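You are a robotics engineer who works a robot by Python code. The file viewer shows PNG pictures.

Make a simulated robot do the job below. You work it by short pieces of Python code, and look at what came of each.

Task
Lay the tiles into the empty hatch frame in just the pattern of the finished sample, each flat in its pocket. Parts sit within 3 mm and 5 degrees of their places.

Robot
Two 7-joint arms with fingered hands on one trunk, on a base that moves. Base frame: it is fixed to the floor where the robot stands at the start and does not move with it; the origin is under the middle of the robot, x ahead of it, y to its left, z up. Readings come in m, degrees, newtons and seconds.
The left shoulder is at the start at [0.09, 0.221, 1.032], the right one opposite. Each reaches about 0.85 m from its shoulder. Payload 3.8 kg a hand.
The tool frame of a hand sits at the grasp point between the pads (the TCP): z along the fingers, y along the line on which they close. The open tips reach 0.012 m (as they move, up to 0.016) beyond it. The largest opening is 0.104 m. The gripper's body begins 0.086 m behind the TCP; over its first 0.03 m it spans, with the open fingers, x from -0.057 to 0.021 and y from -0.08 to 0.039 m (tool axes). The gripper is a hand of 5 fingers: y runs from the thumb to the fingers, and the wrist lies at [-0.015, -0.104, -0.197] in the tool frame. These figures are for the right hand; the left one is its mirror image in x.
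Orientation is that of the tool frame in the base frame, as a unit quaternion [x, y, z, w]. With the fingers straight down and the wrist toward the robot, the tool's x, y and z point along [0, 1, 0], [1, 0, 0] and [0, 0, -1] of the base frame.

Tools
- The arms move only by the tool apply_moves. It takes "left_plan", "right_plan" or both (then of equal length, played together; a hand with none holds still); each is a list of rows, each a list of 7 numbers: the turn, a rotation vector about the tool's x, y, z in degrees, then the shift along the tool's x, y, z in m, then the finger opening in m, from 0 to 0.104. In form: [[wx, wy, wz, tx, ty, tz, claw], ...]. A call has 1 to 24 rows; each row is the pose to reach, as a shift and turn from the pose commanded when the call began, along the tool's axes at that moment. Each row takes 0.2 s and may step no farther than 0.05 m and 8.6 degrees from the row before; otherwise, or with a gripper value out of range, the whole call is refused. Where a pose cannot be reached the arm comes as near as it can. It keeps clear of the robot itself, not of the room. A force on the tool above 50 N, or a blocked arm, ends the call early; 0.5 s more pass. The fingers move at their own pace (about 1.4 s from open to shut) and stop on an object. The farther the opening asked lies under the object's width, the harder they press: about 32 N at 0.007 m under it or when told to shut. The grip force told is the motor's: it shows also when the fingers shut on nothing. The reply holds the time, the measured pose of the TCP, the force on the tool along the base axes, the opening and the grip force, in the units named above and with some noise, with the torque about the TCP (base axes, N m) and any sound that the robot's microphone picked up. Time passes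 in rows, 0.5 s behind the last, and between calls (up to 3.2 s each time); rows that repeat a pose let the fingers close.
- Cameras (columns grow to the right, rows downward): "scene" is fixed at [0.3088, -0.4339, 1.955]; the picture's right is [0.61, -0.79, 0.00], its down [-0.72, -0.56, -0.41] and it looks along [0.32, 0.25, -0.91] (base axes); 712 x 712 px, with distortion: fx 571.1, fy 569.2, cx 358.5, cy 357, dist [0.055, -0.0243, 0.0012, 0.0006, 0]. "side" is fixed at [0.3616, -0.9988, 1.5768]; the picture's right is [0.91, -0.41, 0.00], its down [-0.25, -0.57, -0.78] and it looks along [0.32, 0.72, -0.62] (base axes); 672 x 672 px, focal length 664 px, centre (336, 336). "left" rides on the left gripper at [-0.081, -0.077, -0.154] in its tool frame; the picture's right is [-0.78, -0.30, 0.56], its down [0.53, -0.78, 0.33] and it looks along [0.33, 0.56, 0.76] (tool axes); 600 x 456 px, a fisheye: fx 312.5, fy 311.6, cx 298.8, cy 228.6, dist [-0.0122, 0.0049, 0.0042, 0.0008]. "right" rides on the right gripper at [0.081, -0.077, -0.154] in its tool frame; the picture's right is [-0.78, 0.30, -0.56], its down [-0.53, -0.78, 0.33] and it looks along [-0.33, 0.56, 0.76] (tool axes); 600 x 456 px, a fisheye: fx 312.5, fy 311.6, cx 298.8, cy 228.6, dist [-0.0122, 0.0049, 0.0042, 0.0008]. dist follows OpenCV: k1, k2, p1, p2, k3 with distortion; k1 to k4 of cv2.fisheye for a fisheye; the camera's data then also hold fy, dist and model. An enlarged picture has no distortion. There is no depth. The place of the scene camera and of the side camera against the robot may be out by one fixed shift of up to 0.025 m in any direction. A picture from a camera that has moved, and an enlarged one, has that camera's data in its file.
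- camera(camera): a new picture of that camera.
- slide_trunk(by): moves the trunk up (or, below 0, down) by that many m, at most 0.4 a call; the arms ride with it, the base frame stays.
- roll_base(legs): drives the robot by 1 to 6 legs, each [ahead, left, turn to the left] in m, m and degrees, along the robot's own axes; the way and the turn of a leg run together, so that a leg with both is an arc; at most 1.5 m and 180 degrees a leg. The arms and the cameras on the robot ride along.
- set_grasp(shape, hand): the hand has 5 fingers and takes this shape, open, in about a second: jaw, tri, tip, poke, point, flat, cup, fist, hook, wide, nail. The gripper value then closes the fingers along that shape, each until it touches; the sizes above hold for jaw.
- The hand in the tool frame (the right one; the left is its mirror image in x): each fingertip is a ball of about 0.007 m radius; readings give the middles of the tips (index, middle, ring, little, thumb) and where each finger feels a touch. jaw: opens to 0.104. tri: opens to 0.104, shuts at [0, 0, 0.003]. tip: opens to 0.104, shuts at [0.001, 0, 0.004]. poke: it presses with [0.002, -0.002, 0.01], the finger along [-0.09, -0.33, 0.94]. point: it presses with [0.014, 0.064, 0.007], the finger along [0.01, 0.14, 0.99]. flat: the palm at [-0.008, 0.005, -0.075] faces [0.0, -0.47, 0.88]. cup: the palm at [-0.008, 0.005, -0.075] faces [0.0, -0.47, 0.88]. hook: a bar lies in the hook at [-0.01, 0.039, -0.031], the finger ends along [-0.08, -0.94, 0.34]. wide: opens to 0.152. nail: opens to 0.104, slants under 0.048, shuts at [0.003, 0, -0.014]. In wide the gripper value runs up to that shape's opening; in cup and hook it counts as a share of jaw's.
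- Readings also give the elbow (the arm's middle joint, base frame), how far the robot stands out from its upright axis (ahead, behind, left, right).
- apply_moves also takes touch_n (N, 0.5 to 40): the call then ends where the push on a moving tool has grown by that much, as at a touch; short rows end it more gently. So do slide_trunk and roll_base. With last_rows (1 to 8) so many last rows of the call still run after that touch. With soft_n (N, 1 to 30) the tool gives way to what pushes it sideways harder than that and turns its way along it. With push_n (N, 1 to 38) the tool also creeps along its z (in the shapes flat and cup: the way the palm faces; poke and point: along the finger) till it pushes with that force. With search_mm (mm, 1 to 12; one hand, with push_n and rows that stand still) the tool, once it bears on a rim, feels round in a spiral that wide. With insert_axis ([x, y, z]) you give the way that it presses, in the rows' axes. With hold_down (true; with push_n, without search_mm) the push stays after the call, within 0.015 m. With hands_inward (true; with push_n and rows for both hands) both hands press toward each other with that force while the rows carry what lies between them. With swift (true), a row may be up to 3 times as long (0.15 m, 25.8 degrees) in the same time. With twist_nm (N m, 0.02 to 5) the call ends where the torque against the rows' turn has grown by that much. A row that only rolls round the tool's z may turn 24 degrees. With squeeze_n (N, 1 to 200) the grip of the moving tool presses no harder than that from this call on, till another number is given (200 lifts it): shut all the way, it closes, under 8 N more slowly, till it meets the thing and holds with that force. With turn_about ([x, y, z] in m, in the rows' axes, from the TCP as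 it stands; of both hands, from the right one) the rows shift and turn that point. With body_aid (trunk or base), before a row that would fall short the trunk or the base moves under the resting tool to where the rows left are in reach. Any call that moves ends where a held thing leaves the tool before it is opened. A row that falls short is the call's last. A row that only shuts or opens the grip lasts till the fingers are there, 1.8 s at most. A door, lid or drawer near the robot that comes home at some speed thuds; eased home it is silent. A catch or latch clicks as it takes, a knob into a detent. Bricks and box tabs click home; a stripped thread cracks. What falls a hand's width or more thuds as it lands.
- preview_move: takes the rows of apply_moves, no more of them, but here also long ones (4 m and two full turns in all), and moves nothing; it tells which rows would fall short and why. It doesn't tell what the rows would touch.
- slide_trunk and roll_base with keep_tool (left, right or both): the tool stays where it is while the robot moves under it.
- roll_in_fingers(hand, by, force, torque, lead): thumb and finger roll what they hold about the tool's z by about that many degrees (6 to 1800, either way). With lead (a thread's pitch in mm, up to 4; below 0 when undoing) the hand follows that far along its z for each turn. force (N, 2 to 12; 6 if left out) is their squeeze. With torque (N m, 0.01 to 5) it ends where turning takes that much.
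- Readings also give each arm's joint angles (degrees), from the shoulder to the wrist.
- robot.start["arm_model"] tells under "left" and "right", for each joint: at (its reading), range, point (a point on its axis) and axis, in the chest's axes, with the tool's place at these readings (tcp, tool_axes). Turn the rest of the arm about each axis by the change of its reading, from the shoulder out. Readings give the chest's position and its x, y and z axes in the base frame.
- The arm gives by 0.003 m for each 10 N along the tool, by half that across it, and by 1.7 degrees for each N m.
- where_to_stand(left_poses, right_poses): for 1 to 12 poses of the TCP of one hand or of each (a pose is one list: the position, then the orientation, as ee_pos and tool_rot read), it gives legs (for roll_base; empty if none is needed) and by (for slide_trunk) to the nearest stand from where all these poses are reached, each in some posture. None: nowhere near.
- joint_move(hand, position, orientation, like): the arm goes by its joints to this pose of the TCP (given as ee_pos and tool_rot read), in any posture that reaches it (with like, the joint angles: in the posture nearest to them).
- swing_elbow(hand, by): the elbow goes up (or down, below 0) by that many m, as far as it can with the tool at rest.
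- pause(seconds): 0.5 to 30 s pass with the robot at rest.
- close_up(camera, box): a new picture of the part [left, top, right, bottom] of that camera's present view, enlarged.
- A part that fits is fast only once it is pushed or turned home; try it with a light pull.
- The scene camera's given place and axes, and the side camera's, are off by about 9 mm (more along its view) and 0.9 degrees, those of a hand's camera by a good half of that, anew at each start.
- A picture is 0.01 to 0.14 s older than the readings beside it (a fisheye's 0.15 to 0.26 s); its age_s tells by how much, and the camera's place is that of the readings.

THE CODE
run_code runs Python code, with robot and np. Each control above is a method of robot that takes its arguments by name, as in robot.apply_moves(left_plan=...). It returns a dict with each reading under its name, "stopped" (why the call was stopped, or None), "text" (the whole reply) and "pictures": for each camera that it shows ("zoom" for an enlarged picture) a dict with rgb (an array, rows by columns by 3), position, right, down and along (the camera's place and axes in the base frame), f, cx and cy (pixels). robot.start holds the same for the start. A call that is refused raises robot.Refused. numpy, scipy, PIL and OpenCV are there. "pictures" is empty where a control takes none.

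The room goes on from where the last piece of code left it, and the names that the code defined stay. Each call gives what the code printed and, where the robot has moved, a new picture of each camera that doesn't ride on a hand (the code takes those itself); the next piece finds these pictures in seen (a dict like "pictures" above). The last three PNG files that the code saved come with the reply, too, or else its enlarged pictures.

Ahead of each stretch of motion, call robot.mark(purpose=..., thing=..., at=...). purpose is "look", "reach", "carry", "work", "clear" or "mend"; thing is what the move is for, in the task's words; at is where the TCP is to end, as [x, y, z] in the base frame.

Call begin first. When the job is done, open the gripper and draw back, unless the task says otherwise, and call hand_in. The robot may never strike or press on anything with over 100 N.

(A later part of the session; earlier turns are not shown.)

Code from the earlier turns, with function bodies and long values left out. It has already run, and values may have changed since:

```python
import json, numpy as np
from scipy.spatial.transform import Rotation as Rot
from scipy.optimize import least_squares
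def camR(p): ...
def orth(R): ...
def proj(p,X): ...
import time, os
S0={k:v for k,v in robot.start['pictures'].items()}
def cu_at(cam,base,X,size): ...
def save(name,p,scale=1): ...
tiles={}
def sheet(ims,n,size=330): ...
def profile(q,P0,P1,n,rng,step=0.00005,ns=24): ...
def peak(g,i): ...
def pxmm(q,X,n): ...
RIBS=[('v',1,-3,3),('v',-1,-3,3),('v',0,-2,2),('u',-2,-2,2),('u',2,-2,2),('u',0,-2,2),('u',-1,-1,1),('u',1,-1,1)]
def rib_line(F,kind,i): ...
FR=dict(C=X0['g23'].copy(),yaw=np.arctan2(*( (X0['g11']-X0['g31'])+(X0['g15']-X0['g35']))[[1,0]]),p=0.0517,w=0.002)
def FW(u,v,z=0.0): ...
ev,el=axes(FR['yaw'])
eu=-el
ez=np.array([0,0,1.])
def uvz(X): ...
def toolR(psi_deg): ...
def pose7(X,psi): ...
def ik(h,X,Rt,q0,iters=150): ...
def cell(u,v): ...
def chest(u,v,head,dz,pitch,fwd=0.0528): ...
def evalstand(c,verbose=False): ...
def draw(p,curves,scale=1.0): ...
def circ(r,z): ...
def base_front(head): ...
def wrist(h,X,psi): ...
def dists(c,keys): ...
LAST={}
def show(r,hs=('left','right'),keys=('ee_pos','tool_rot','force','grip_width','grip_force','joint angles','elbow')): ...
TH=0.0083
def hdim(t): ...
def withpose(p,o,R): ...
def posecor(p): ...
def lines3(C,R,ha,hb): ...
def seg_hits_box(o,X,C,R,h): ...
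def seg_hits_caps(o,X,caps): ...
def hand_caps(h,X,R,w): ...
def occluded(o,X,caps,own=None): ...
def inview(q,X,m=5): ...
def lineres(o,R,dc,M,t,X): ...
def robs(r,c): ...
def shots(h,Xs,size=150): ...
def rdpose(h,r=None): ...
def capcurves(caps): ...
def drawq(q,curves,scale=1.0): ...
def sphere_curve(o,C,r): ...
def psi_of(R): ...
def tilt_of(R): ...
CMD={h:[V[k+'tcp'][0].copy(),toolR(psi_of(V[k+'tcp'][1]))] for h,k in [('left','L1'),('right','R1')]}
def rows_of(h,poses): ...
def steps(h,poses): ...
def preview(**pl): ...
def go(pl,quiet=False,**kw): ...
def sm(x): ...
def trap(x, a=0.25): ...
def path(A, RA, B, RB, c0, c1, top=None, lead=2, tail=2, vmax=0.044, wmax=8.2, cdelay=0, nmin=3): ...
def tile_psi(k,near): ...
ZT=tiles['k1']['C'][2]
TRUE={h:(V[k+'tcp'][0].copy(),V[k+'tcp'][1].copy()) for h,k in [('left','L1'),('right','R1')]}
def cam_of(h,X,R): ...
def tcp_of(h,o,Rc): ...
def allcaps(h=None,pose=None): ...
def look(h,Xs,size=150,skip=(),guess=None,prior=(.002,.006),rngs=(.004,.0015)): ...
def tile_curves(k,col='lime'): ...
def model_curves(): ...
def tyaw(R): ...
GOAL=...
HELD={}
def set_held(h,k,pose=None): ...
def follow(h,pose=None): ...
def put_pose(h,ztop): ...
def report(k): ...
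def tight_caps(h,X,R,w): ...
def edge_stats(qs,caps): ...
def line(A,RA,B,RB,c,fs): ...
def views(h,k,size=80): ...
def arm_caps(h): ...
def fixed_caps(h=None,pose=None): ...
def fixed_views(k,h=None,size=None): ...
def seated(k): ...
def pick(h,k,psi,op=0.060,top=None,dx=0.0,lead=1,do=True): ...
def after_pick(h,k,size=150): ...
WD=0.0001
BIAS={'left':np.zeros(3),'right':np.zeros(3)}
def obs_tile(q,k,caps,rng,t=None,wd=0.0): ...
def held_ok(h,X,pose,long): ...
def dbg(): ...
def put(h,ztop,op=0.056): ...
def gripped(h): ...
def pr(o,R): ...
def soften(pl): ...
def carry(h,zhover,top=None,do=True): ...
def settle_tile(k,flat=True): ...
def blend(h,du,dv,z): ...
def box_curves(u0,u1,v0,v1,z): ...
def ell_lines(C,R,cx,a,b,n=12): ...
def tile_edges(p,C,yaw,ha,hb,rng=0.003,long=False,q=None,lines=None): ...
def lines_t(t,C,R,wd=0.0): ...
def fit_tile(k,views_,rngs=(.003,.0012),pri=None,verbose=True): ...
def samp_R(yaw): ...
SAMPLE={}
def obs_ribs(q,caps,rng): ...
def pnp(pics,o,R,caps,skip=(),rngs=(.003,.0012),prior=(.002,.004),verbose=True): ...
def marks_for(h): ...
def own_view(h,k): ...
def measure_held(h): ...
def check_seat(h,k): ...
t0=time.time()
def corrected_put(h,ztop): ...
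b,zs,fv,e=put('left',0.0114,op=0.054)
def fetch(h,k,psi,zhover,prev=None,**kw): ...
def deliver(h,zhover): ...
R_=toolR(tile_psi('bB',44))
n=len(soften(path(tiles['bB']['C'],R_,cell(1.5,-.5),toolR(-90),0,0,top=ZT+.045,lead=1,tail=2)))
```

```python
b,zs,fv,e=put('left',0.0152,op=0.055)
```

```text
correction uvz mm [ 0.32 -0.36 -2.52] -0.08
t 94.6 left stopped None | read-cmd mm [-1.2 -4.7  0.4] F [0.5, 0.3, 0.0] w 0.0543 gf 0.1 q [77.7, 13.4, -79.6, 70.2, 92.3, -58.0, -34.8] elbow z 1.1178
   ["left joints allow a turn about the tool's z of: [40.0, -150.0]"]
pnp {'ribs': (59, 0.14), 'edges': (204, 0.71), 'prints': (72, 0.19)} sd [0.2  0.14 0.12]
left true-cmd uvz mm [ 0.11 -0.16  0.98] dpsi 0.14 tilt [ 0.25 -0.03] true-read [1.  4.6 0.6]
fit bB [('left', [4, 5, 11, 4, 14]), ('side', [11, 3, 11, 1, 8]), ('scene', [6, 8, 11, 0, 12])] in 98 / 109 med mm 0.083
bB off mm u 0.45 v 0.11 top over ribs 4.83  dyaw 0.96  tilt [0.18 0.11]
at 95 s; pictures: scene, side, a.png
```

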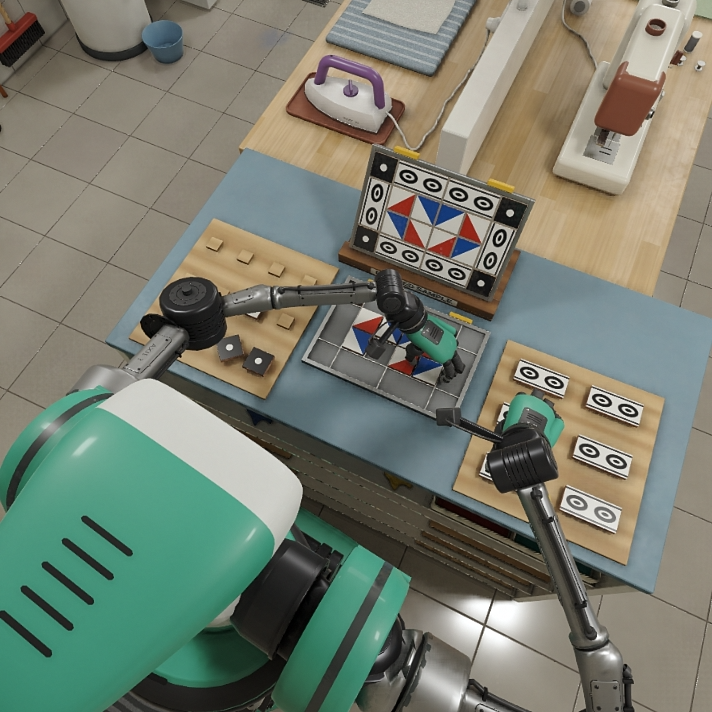

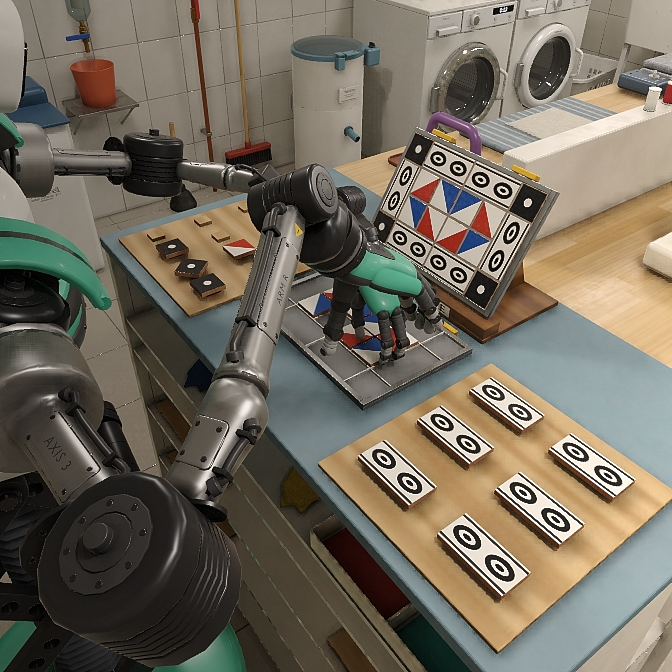

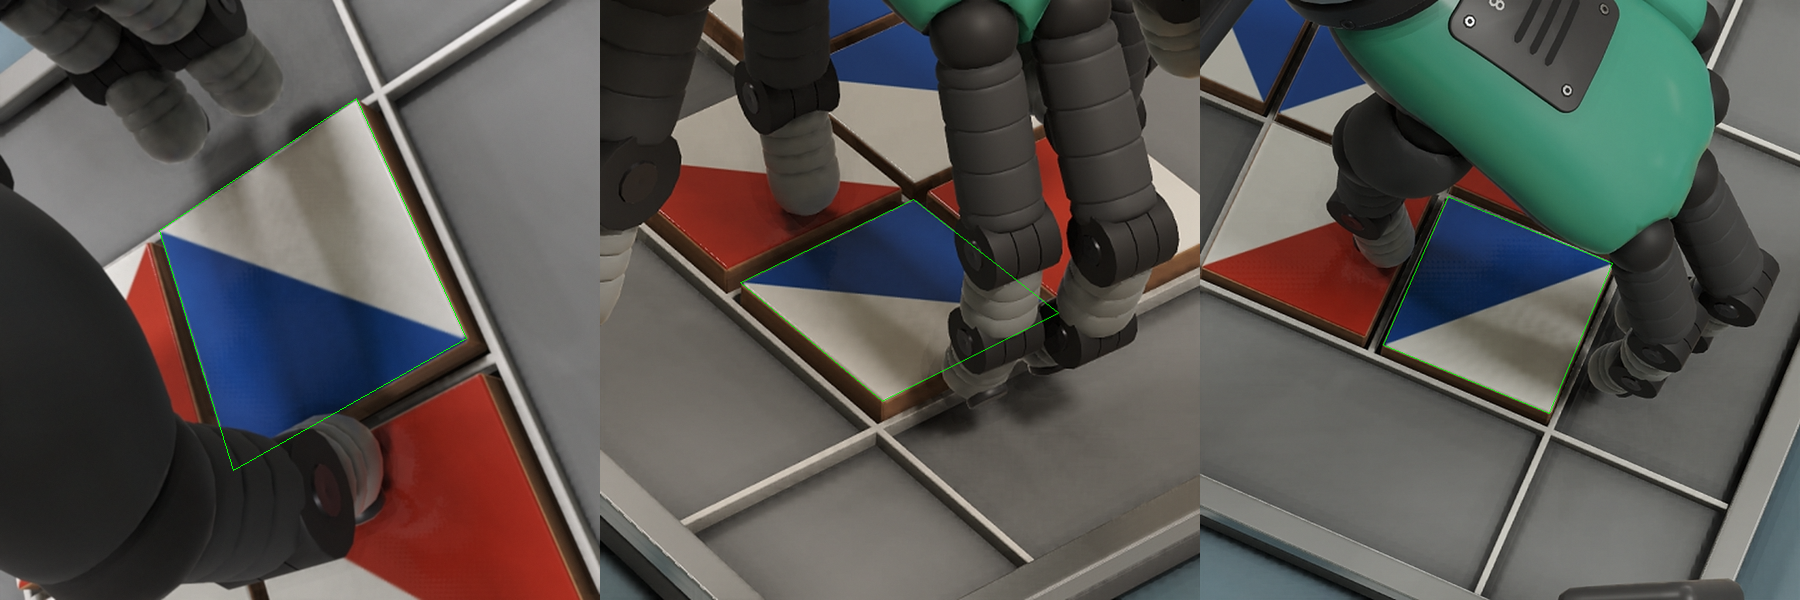

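```python
out=fetch('left','rD',-90,0.0175,prev='bB')
```

```text
rD 17 [0.041 0.024] every row is in reach
t 99.1 left stopped None | read-cmd mm [-0.6 -4.9  0.6] F [0.6, 0.8, -0.1] w 0.0452 gf 7.2 q [65.8, 70.1, -69.0, 93.1, 114.9, -68.7, -71.0] elbow z 1.1462
   ['left_touch: [[-0.0089, 0.0236, 0.0046], [0.0088, 0.0244, 0.0041], -, -, [0.0001, -0.025, 0.0027]]', "left joints allow a turn about the tool's z of: [120.0, -210.0]"]
pnp {'edges': (187, 1.45), 'prints': (56, 0.22)} sd [0.51 0.34 0.35]
left true-cmd uvz mm [ 0.08 -0.37  0.8 ] dpsi -0.0 tilt [ 0.17 -0.1 ] true-read [0.3 4.8 0.2]
fit rD [('left', [3, 5, 11, 4, 14])] in 35 / 37 med mm 0.013
tile moved mm [-0.21  1.04 -0.17] 0.04 in hand [ 0.39 -1.15  3.06]
fit bB [('side', [11, 11, 11, 11, 14]), ('scene', [11, 11, 11, 11, 14])] in 96 / 116 med mm 0.085
bB off mm u 0.55 v 0.03 top over ribs 5.02  dyaw 0.85  tilt [ 0.07 -0.06]
rD 18 [0.025 7.822] psi -0.0 every row is in reach
t 102.9 left stopped None | read-cmd mm [-1.9 -3.5  1.3] F [0.0, 0.3, -1.1] w 0.0424 gf 8.0 q [73.9, 25.5, -81.6, 102.7, 34.8, -87.1, 80.8] elbow z 1.1053
   ['left_touch: [[-0.0086, 0.0228, 0.0033], [0.0075, 0.0218, 0.0039], -, -, [-0.0009, -0.0252, 0.0046]]', "left joints allow a turn about the tool's z of: [170.0, -130.0]"]
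pnp {'ribs': (68, 0.15), 'edges': (339, 0.73), 'prints': (102, 0.26), 'sample': (204, 0.15)} sd [0.07 0.09 0.08]
left true-cmd uvz mm [-0.46 -0.17  2.71] dpsi -0.19 tilt [-0.11 -0.15] true-read [1.7 3.9 1.4]
fit rD [('left', [3, 5, 11, 4, 14])] in 33 / 37 med mm 0.024
rD off mm u 0.53 v 0.14 top over ribs 20.33  dyaw 0.13  tilt [0.57 0.3 ]
in hand mm [-0.16 -0.83  2.94] was [ 0.39 -0.6   3.06]
rD off mm u 0.53 v 0.14 top over ribs 20.33  dyaw 0.13  tilt [0.57 0.3 ]
at 103 s; pictures: scene, side, a.png
```

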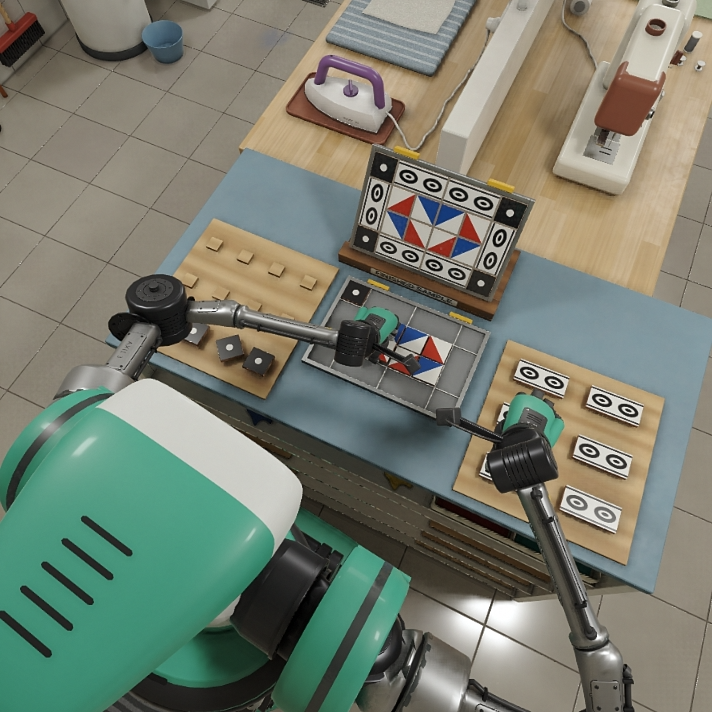

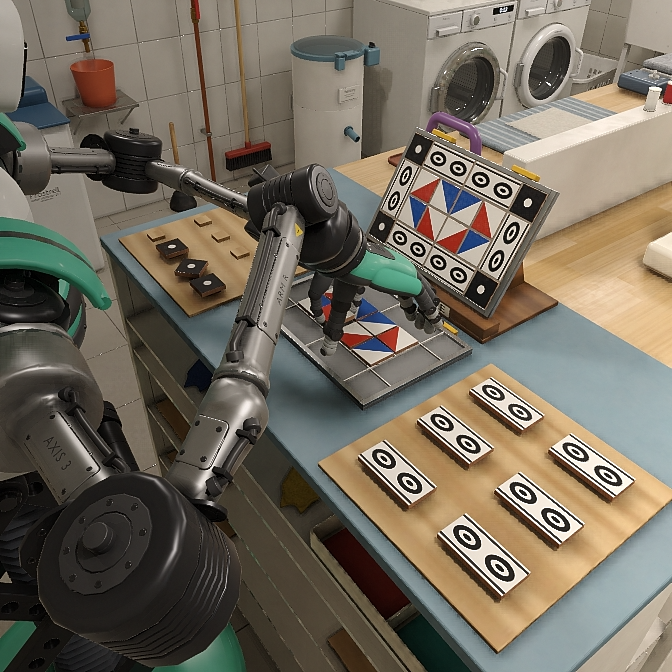

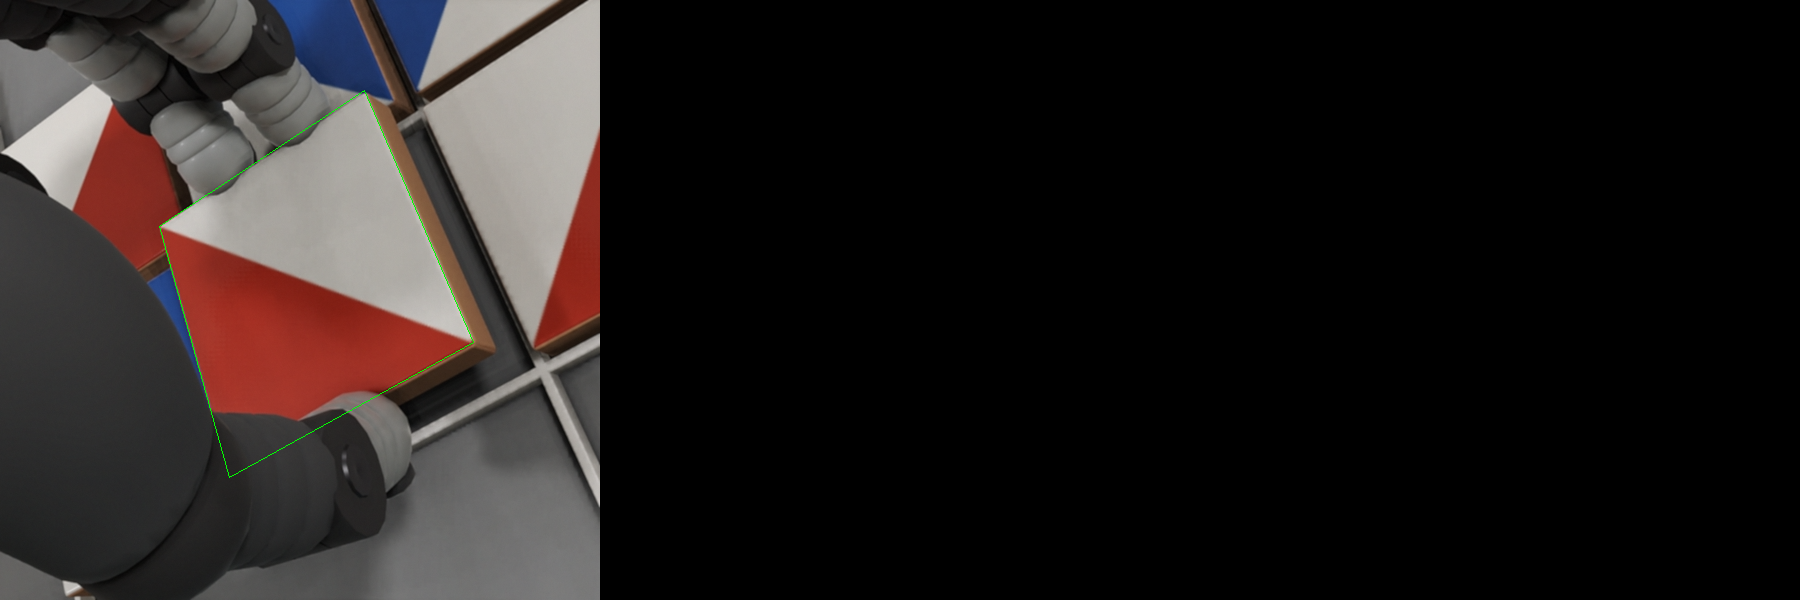

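```python
b,zs,fv,e=put('left',0.0139,op=0.055)
```

```text
correction uvz mm [-0.25  0.05 -3.73] -0.13
t 104.8 left stopped None | read-cmd mm [-0.6 -4.7  2.2] F [0.1, -0.4, -0.7] w 0.056 gf 0.1 q [73.6, 25.4, -81.8, 102.4, 34.4, -86.7, 80.9] elbow z 1.1009
   ["left joints allow a turn about the tool's z of: [170.0, -130.0]"]
pnp {'ribs': (63, 0.18), 'edges': (366, 0.74), 'prints': (109, 0.21), 'sample': (198, 0.18)} sd [0.07 0.08 0.08]
left true-cmd uvz mm [ 0.09 -0.02  1.45] dpsi -0.1 tilt [-0.11 -0.15] true-read [ 0.6  4.6 -0.8]
fit rD [('left', [3, 6, 11, 4, 14])] in 38 / 38 med mm 0.012
rD off mm u -0.40 v 0.36 top over ribs 4.90  dyaw 0.35  tilt [0.24 0.31]
at 105 s; pictures: scene, side, a.png
```

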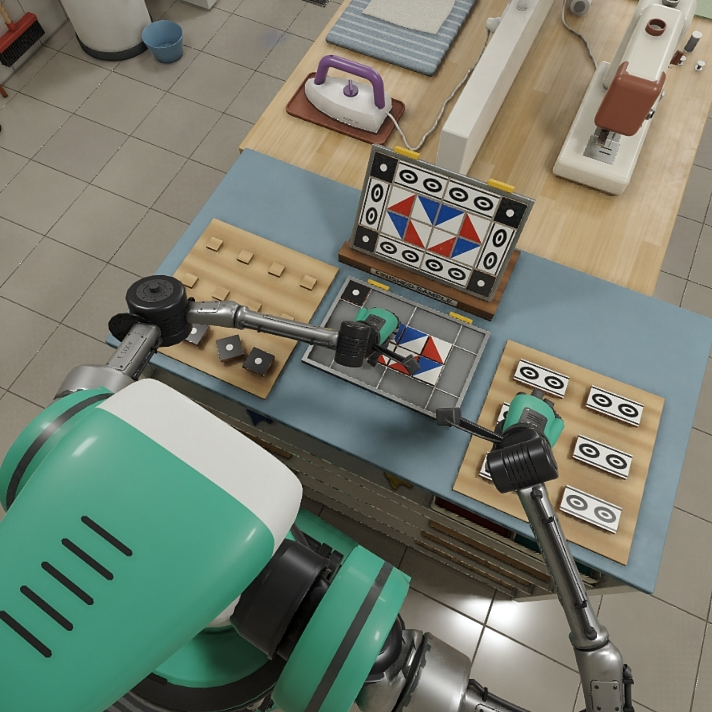

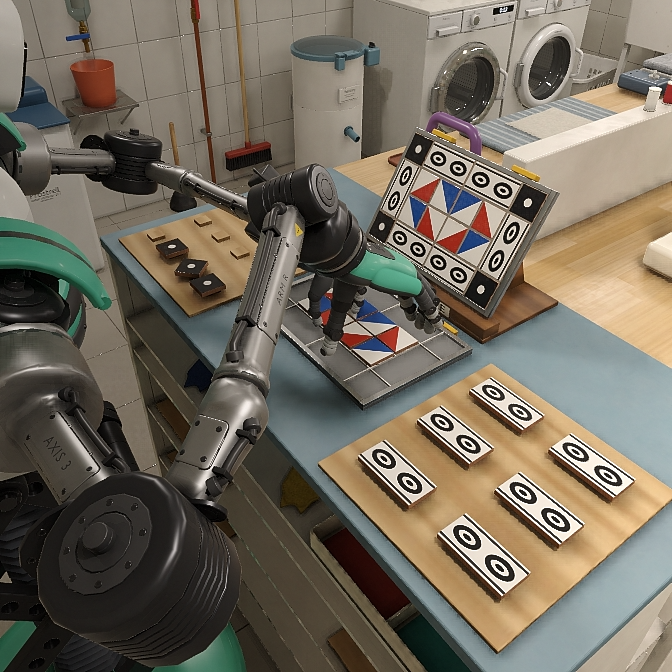

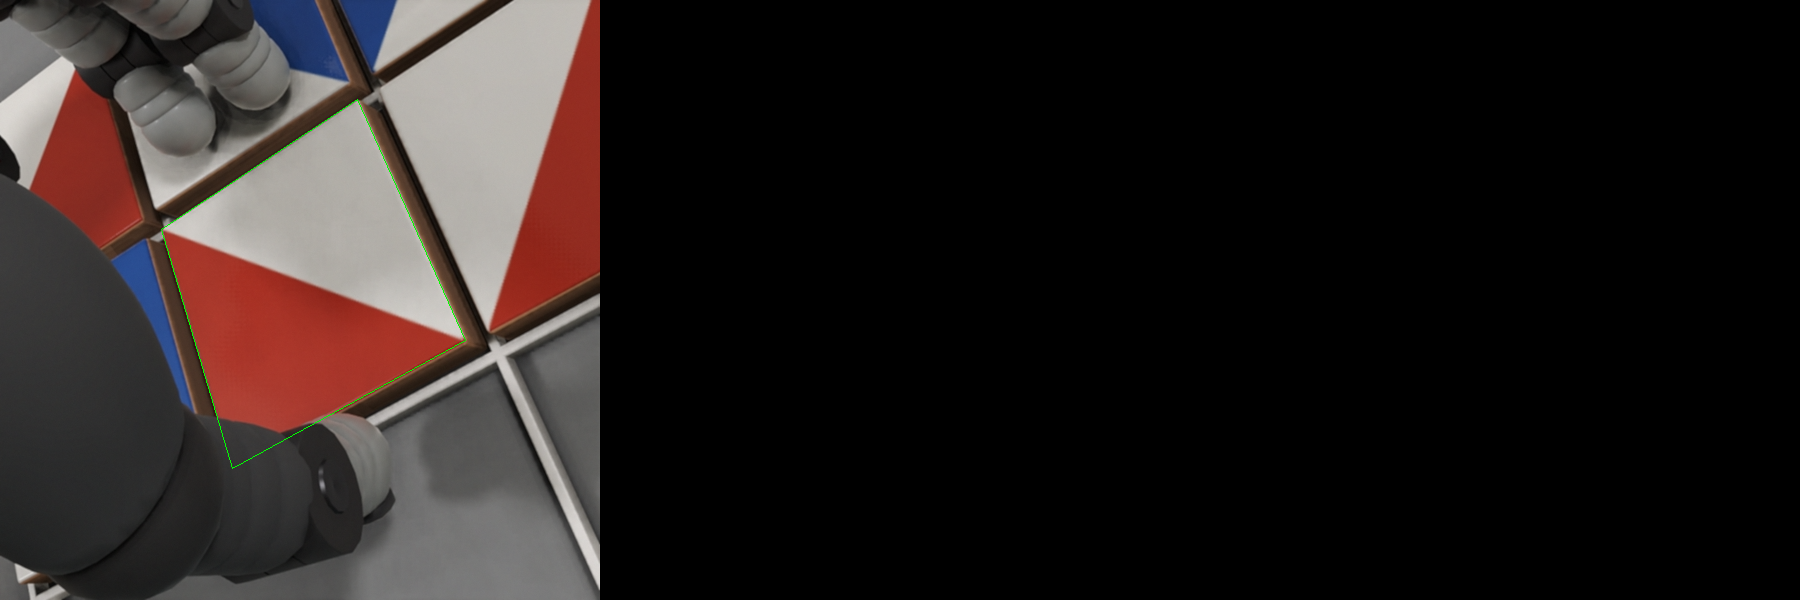

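```python
GZ=0.0017
GOAL['k2']=(-2.5,-1.5,90)
pl=pick('left','k2',0,do=False)
def sim_q(h,poses):
    c0=np.array(LAST['chest position'])+[0.0005,0.0037,0]; Rc=orth(np.array(LAST['chest axes']).T); q=LAST[h+'_joint angles']; out=[]
    for X,R,_ in poses:
        q,e,mg,P=ik(h,Rc.T@(X-c0),Rc.T@R,q,40); out.append((round(e,4),q.round(0).tolist()))
    return out
for x in sim_q('left',pl[-6:]): print(x)
for kk,ps in [('k4',0),('k4',90),('k3',42)]:
    R_=toolR(tile_psi(kk,ps)); p_=[(tiles[kk]['C']+[0,0,.05],R_,.06),(tiles[kk]['C'],R_,.06)]
    print(kk,ps,preview(right=p_).split('\n')[:-1],sim_q('right',p_)[-1])
```

```text
k2 17 [0.041 0.013] every row is in reach
(np.float64(0.0), [63.0, 111.0, -77.0, 143.0, 50.0, -46.0, 59.0])
(np.float64(0.0), [58.0, 111.0, -76.0, 142.0, 46.0, -43.0, 61.0])
(np.float64(0.0), [55.0, 110.0, -75.0, 141.0, 43.0, -41.0, 64.0])
(np.float64(0.0), [52.0, 110.0, -74.0, 141.0, 41.0, -41.0, 66.0])
(np.float64(0.0), [50.0, 110.0, -72.0, 141.0, 41.0, -40.0, 67.0])
(np.float64(0.0), [48.0, 110.0, -71.0, 141.0, 40.0, -40.0, 67.0])
k4 0 ['right hand would fall short: row 1, 2 (row 1: the arm would meet the other arm; short by 0.269 m and 3.0 degrees; another posture of the arm reaches the last pose; with body_aid the robot looks for a place from which the rows are in reach)'] (np.float64(0.0001), [82.0, -9.0, -97.0, 94.0, 41.0, -92.0, 99.0])
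k4 90 ['right hand would fall short: row 1, 2 (row 1: the arm would meet the other arm; short by 0.288 m and 55.0 degrees; the last pose is in reach with the trunk moved by 0.05 m; with body_aid the robot looks for a place from which the rows are in reach)'] (np.float64(0.0), [70.0, 5.0, -80.0, 89.0, 75.0, -61.0, -18.0])
k3 42 ['right hand would fall short: row 1, 2 (row 1: the arm would meet the other arm; short by 0.343 m and 29.0 degrees; the last pose is in reach with the trunk moved by 0.05 m; with body_aid the robot looks for a place from which the rows are in reach)'] (np.float64(0.0), [73.0, -9.0, -89.0, 87.0, 40.0, -69.0, 52.0])
at 105 s; pictures: scene, side
```

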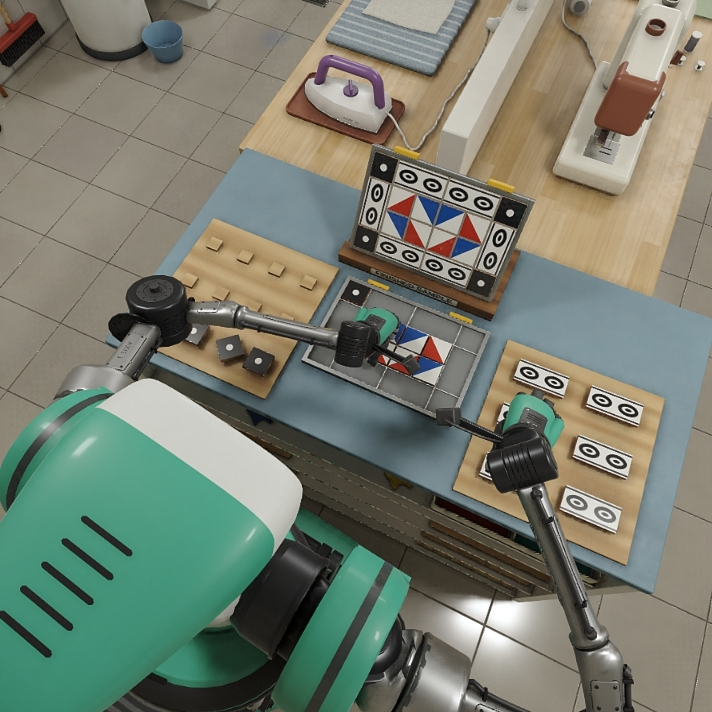

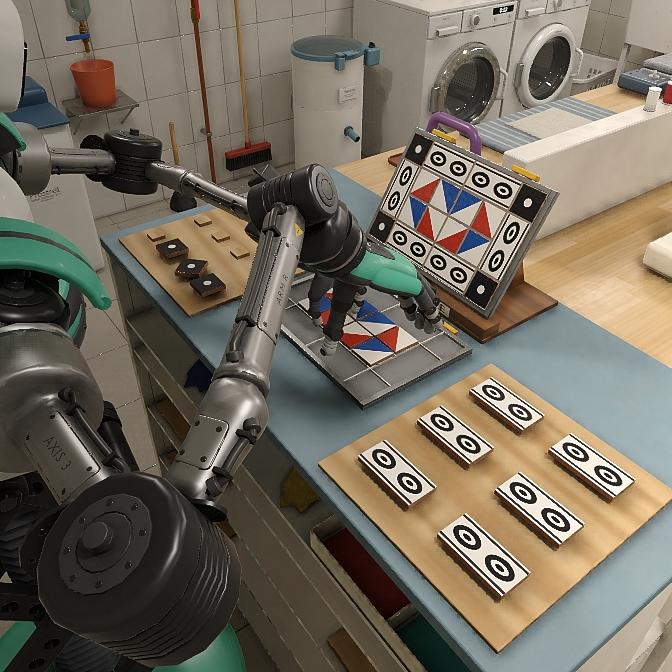

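```python
_path=path; BOW=[0.0]
def path(A,RA,B,RB,*a,**kw):
    pl=_path(A,RA,B,RB,*a,**kw); d=(B-A)[:2]
    if BOW[0] and d@d>1e-6:
        pl=[(X+ev*BOW[0]*np.sin(np.pi*np.clip((X-A)[:2]@d/(d@d),0,1)),R,c) for X,R,c in pl]
    return pl
BOW[0]=0.025
out=fetch('left','k2',0,0.0145,prev='rD')
BOW[0]=0
```

```text
k2 17 [0.043 0.013] every row is in reach
t 109.6 left stopped None | read-cmd mm [-0.7 -4.1  1.2] F [-0.7, 0.3, -1.1] w 0.0431 gf 8.1 q [64.6, 109.1, -84.8, 140.7, 42.7, -43.2, 60.6] elbow z 1.2379
   ['left_touch: [[-0.009, 0.0233, 0.0046], [0.0079, 0.0232, 0.0033], -, -, [0.0, -0.0258, 0.003]]', "left joints allow a turn about the tool's z of: [20.0, -110.0]"]
pnp {'edges': (111, 1.1), 'prints': (24, 0.59)} sd [0.5  0.56 0.42]
left true-cmd uvz mm [-0.2  -2.06  1.69] dpsi 0.14 tilt [ 0.2  -0.12] true-read [-1.3  3.9  0.5]
fit k2 [('left', [5, 11, 3, 6, 12])] in 37 / 37 med mm 0.015
tile moved mm [-2.86  0.89  0.06] -0.15 in hand [ 1.29 -0.54  3.34]
fit rD [('side', [3, 1, 5, 3, 0]), ('scene', [11, 11, 11, 11, 14])] in 56 / 70 med mm 0.08
rD off mm u -0.27 v 0.42 top over ribs 4.92  dyaw 0.26  tilt [ 0.06 -0.03]
k2 13 [0.044 0.054] psi 0.3 every row is in reach
t 112.7 left stopped None | read-cmd mm [-1.3 -2.5  0.6] F [-0.2, 0.9, -1.2] w 0.0428 gf 7.5 q [69.9, 47.7, -81.0, 125.1, 34.0, -86.3, 82.6] elbow z 1.1088
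   ['left_touch: [[-0.009, 0.0221, 0.0039], [0.009, 0.0229, 0.0041], -, -, [-0.0001, -0.0262, 0.0031]]', "left joints allow a turn about the tool's z of: [240.0, -90.0]"]
pnp {'ribs': (35, 0.22), 'edges': (426, 0.42), 'prints': (145, 0.14), 'sample': (85, 0.24)} sd [0.11 0.2  0.13]
left true-cmd uvz mm [-0.01 -0.94  1.36] dpsi -0.08 tilt [-0.11 -0.18] true-read [0.3 2.3 0.8]
fit k2 [('left', [5, 11, 3, 6, 12])] in 37 / 37 med mm 0.011
k2 off mm u 0.28 v -0.80 top over ribs 15.80  dyaw 0.12  tilt [0.36 0.29]
in hand mm [ 1.45 -1.    3.4 ] was [ 1.29 -0.6   3.34]
k2 off mm u 0.28 v -0.80 top over ribs 15.80  dyaw 0.12  tilt [0.36 0.29]
at 113 s; pictures: scene, side, a.png
```

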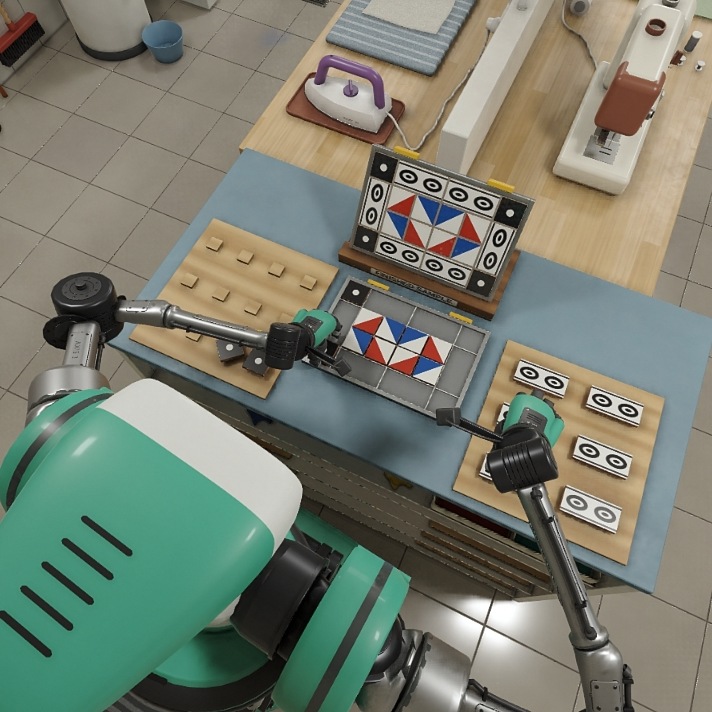

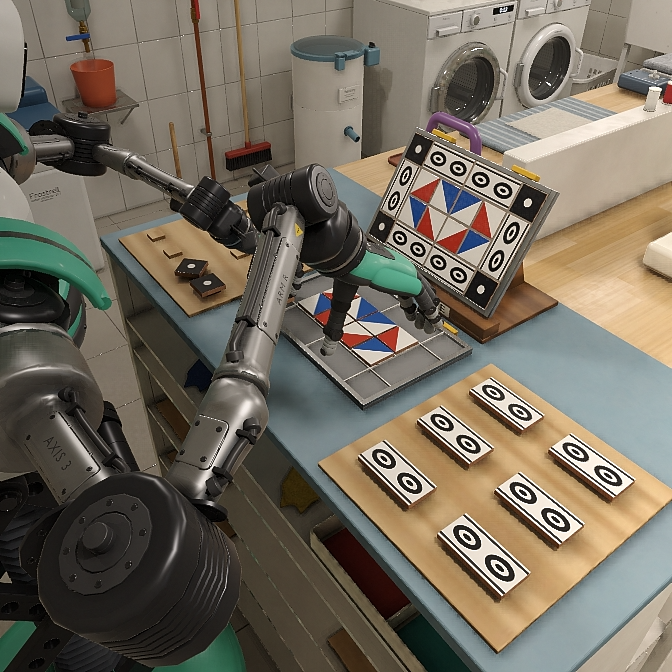

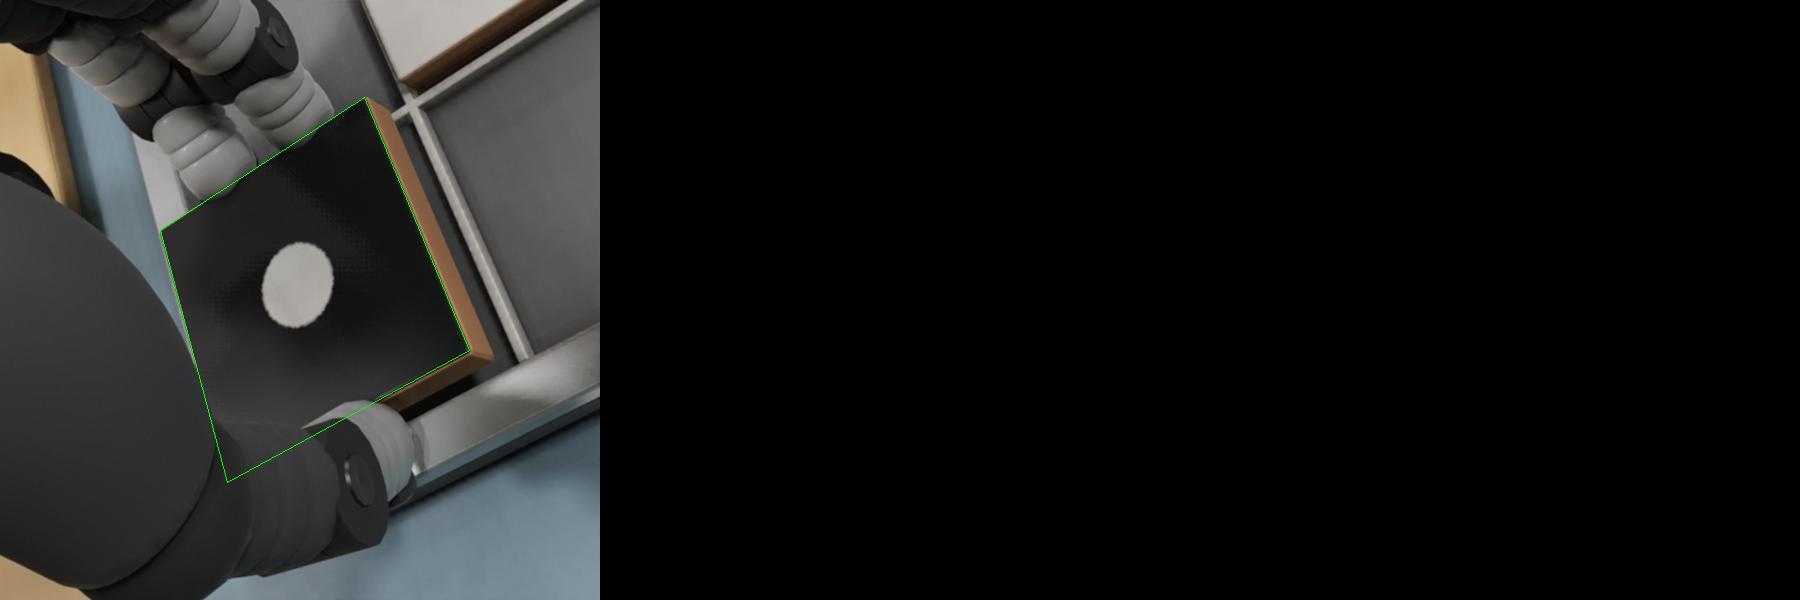

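```python
def other_view(h,k,size=90):
    g='right' if h=='left' else 'left'; C=tiles[k]['C']; caps=fixed_caps(h,TRUE[h]); caps=[c for c in caps if np.linalg.norm(c[1]-cam_of(g,*CMD[g])[0])>.03]
    bq=robot.camera(camera=g)['pictures'][g]; bq['cam']=g; o,Rc=cam_of(g,*TRUE[g]); q=withpose(bq,o,Rc)
    if not inview(q,C,-15): print('other camera does not see it'); return []
    zs_=[cu_at(g,q,P,sz) for P,sz in [(C,size),(FW(-.06,0),130),(FW(.08,0),130),(SAMPLE['S12']['C'],130)] if inview(q,P,-15)]
    o,Rc=pnp(zs_,o,Rc,caps,skip=(k,),prior=(.001,.003)); TRUE[g]=tcp_of(g,o,Rc); d=TRUE[g][0]-CMD[g][0]; print(g,'true-cmd',(np.array([d@eu,d@ev,d[2]])*1e3).round(2))
    return [(withpose(zs_[0],o,Rc),caps,None,0.0)]
b,zs,fv,e=out; h='left'; k='k2'
own=(zs[0],[],lambda X_:held_ok(h,X_,TRUE[h],False),0.0)
tiles[k]['C'],tiles[k]['R']=fit_tile(k,[own],(.0015,.001),pri=(.003,.002,.012)); report(k)
ov=other_view(h,k)
if ov:
    keep=tiles[k]['C'].copy(),tiles[k]['R'].copy()
    tiles[k]['C'],tiles[k]['R']=fit_tile(k,[own]+ov,(.002,.001),pri=(.003,.002,.012)); report(k)
    save('a',drawq(ov[0][0],model_curves(),1.5))
```

```text
fit k2 [('left', [4, 11, 3, 6, 12])] in 36 / 36 med mm 0.011
k2 off mm u 0.65 v -1.14 top over ribs 16.53  dyaw 0.13  tilt [0.32 0.37]
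other camera does not see it
at 113 s; pictures: none, as the robot has not moved
```

```python
set_held('left','k2'); BIAS['left']=-0.0005*ev-0.0002*eu+0.0006*ez
def own_view(h,k):
    X,R=CMD[h]; lg=tiles[k]['long']; m=-1 if h=='left' else 1
    b,zs=look(h,[tiles[k]['C']+(R[:,0]*m*.012 if lg else 0)]+marks_for(h),150 if not lg else 190,skip=(k,),rngs=(.003,.0012))
    return b,zs,(zs[0],[],lambda X_:held_ok(h,X_,TRUE[h],lg),0.0 if k[0]=='k' else WD)
b,zs,fv,e=put('left',0.0108,op=0.055)
```

```text
correction uvz mm [-0.32  1.02 -4.97] -0.13
t 114.6 left stopped None | read-cmd mm [-0.9 -4.1  1.4] F [-0.6, -0.7, -1.2] w 0.0547 gf 0.0 q [69.4, 47.6, -81.3, 124.6, 33.4, -85.7, 82.6] elbow z 1.1108
   ["left joints allow a turn about the tool's z of: [240.0, -90.0]"]
pnp {'ribs': (28, 0.26), 'edges': (403, 0.4), 'prints': (133, 0.13), 'sample': (85, 0.2)} sd [0.11 0.2  0.18]
left true-cmd uvz mm [ 0.29 -0.54  1.22] dpsi 0.05 tilt [-0.1  -0.12] true-read [ 0.4  3.7 -0.2]
fit k2 [('left', [4, 11, 3, 6, 12])] in 36 / 36 med mm 0.011
k2 off mm u 0.26 v 0.23 top over ribs 5.00  dyaw 1.03  tilt [0.02 0.38]
at 115 s; pictures: scene, side, a.png
```

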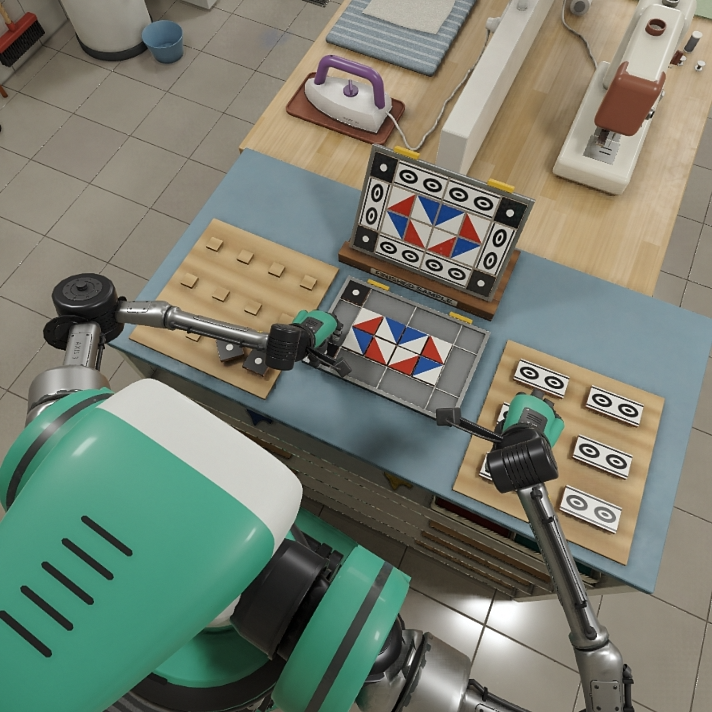

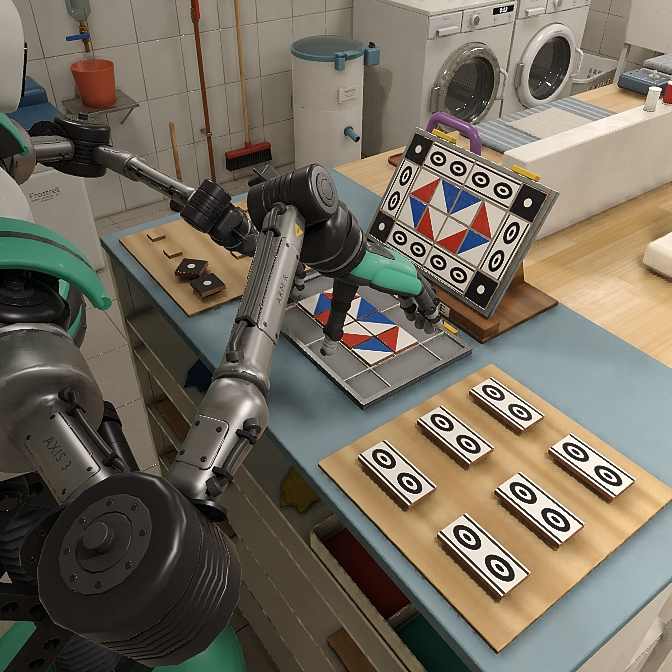

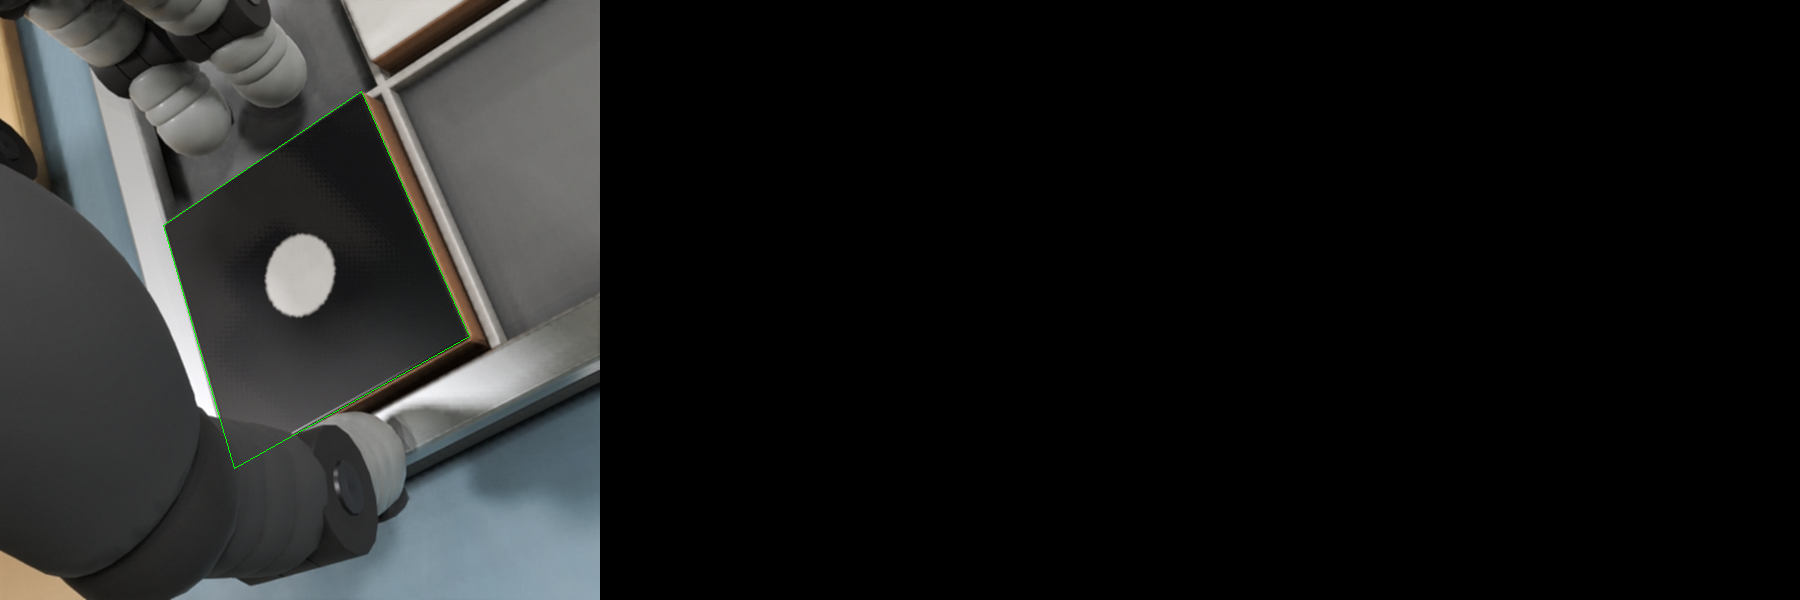

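```python
CMD['right']=[TRUE['right'][0].copy(),CMD['right'][1]]
park=FW(-0.57,-0.07,0.17)
plL=path(*CMD['left'],park,toolR(-10),0.055,0.055,top=park[2],lead=1,tail=0)
Bk=tiles['k4']['C']+[0,0,0.026]; Rk=toolR(tile_psi('k4',0))
plR=path(*CMD['right'],Bk,Rk,0.06,0.06,lead=1,tail=2)
print(len(plL),len(plR),np.array([uvz(p[0]) for p in plL]).round(3).tolist(),np.array([uvz(p[0]) for p in plR]).round(3).tolist())
n=max(len(plL),len(plR)); plL+=[plL[-1]]*(n-len(plL)); plR+=[plR[-1]]*(n-len(plR))
print(steps('left',plL),steps('right',plR)); print(preview(left=plL,right=plR))
# then on to k3, to see whether it is in reach with the left hand parked
p3=[(tiles['k3']['C']+[0,0,.04],toolR(tile_psi('k3',42)),.06),(tiles['k3']['C'],toolR(tile_psi('k3',42)),.06)]
print(preview(left=plL+[plL[-1]]*3,right=plR+[(tiles['k4']['C'],Rk,.06)]+p3))
```

```text
Traceback (most recent call last):
  File "code65", line 4, in <module>
    plL=path(*CMD['left'],park,toolR(-10),0.055,0.055,top=park[2],lead=1,tail=0)
  File "code62", line 4, in path
    pl=_path(A,RA,B,RB,*a,**kw); d=(B-A)[:2]
  File "code26", line 43, in path
    P=[np.r_[(A+(B-A)*ff)[:2],zz] for ff,zz in zip(f,z)]
       ~~~~~^^^^^^^^^^^^^^^^^^^^^
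<run_path>.BrokenOff: this piece has run for an hour
at 115 s; pictures: none, as the robot has not moved
```

```python
def _path(A,RA,B,RB,c0,c1,top=None,lead=2,tail=2,vmax=0.044,wmax=8.2,cdelay=0,nmin=3,nup=None):
    rv=Rot.from_matrix(RA.T@RB).as_rotvec(); ang=np.degrees(np.linalg.norm(rv))
    for n in range(nmin,40):
        N=n+lead+tail; i=np.arange(1,N+1); a=min(0.4,2.5/n); f=trap((i-lead)/n,a)
        if top is None: z=A[2]+(B[2]-A[2])*sm(i/N)
        else:
            nu=min(nup or lead+3,N/2 if not nup else N-1); nd=min(tail+3,N-nu)
            z=A[2]+(top-A[2])*sm(i/nu)+(B[2]-top)*sm((i-(N-nd))/nd)
        P=[np.r_[(A+(B-A)*ff)[:2],zz] for ff,zz in zip(f,z)]
        st=np.linalg.norm(np.diff([A]+P,axis=0),axis=1).max(); w=np.diff(np.r_[0,f]).max()*ang
        if st<=vmax and w<=wmax: break
    else: raise RuntimeError('no path')
    return [(p,RA@Rot.from_rotvec(rv*ff).as_matrix(),c0 if j<cdelay else c1) for j,(p,ff) in enumerate(zip(P,f))]
park=FW(-0.57,-0.07,0.17)
plL=path(*CMD['left'],park,toolR(-10),0.055,0.055,top=park[2],lead=1,tail=0,nup=9)
Bk=tiles['k4']['C']+[0,0,0.026]; Rk=toolR(tile_psi('k4',0))
plR=path(*CMD['right'],Bk,Rk,0.06,0.06,lead=0,tail=3)
print(len(plL),len(plR),np.array([uvz(p[0]) for p in plL]).round(3).tolist(),np.array([uvz(p[0]) for p in plR]).round(3).tolist())
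n=max(len(plL),len(plR)); plL+=[plL[-1]]*(n-len(plL)); plR+=[plR[-1]]*(n-len(plR))
print(steps('left',plL),steps('right',plR)); print(preview(left=plL,right=plR))
p3=[(tiles['k3']['C']+[0,0,.04],toolR(tile_psi('k3',42)),.06),(tiles['k3']['C'],toolR(tile_psi('k3',42)),.06)]
print(preview(left=plL+[plL[-1]]*3,right=plR+[(tiles['k4']['C'],Rk,.06)]+p3))
```

```text
16 18 [[-0.128, -0.076, 0.018], [-0.135, -0.076, 0.033], [-0.157, -0.075, 0.054], [-0.19, -0.075, 0.078], [-0.226, -0.074, 0.104], [-0.261, -0.074, 0.129], [-0.296, -0.074, 0.15], [-0.332, -0.073, 0.165], [-0.367, -0.073, 0.17], [-0.402, -0.072, 0.17], [-0.438, -0.072, 0.17], [-0.473, -0.071, 0.17], [-0.508, -0.071, 0.17], [-0.542, -0.07, 0.17], [-0.563, -0.07, 0.17], [-0.57, -0.07, 0.17]] [[0.231, -0.163, 0.207], [0.208, -0.163, 0.202], [0.172, -0.162, 0.196], [0.134, -0.161, 0.187], [0.096, -0.161, 0.176], [0.058, -0.16, 0.164], [0.02, -0.159, 0.151], [-0.018, -0.158, 0.137], [-0.056, -0.158, 0.123], [-0.094, -0.157, 0.109], [-0.132, -0.156, 0.095], [-0.17, -0.155, 0.082], [-0.207, -0.154, 0.07], [-0.229, -0.154, 0.059], [-0.237, -0.154, 0.05], [-0.237, -0.154, 0.044], [-0.237, -0.154, 0.039], [-0.237, -0.154, 0.038]]
(np.float64(0.043914793956329135), np.float64(0.8130839142132559)) (np.float64(0.040603824162632536), np.float64(0.47949427209665557))
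every row is in reach
left fingertips at the last pose, as now bent (base frame): [[0.613, 0.343, 1.059], [0.612, 0.361, 1.059], [0.57, 0.376, 1.12], [0.57, 0.388, 1.127], [0.542, 0.35, 1.061]]
right fingertips at the last pose, as now bent (base frame): [[0.62, 0.025, 0.928], [0.624, 0.009, 0.927], [0.628, -0.008, 0.931], [0.629, -0.023, 0.95], [0.507, -0.005, 0.929]]
every row is in reach
left fingertips at the last pose, as now bent (base frame): [[0.613, 0.343, 1.059], [0.612, 0.361, 1.059], [0.57, 0.376, 1.12], [0.57, 0.388, 1.127], [0.542, 0.35, 1.061]]
right fingertips at the last pose, as now bent (base frame): [[0.58, 0.125, 0.902], [0.594, 0.116, 0.901], [0.608, 0.106, 0.905], [0.619, 0.095, 0.924], [0.517, 0.026, 0.903]]
at 115 s; pictures: scene, side
```

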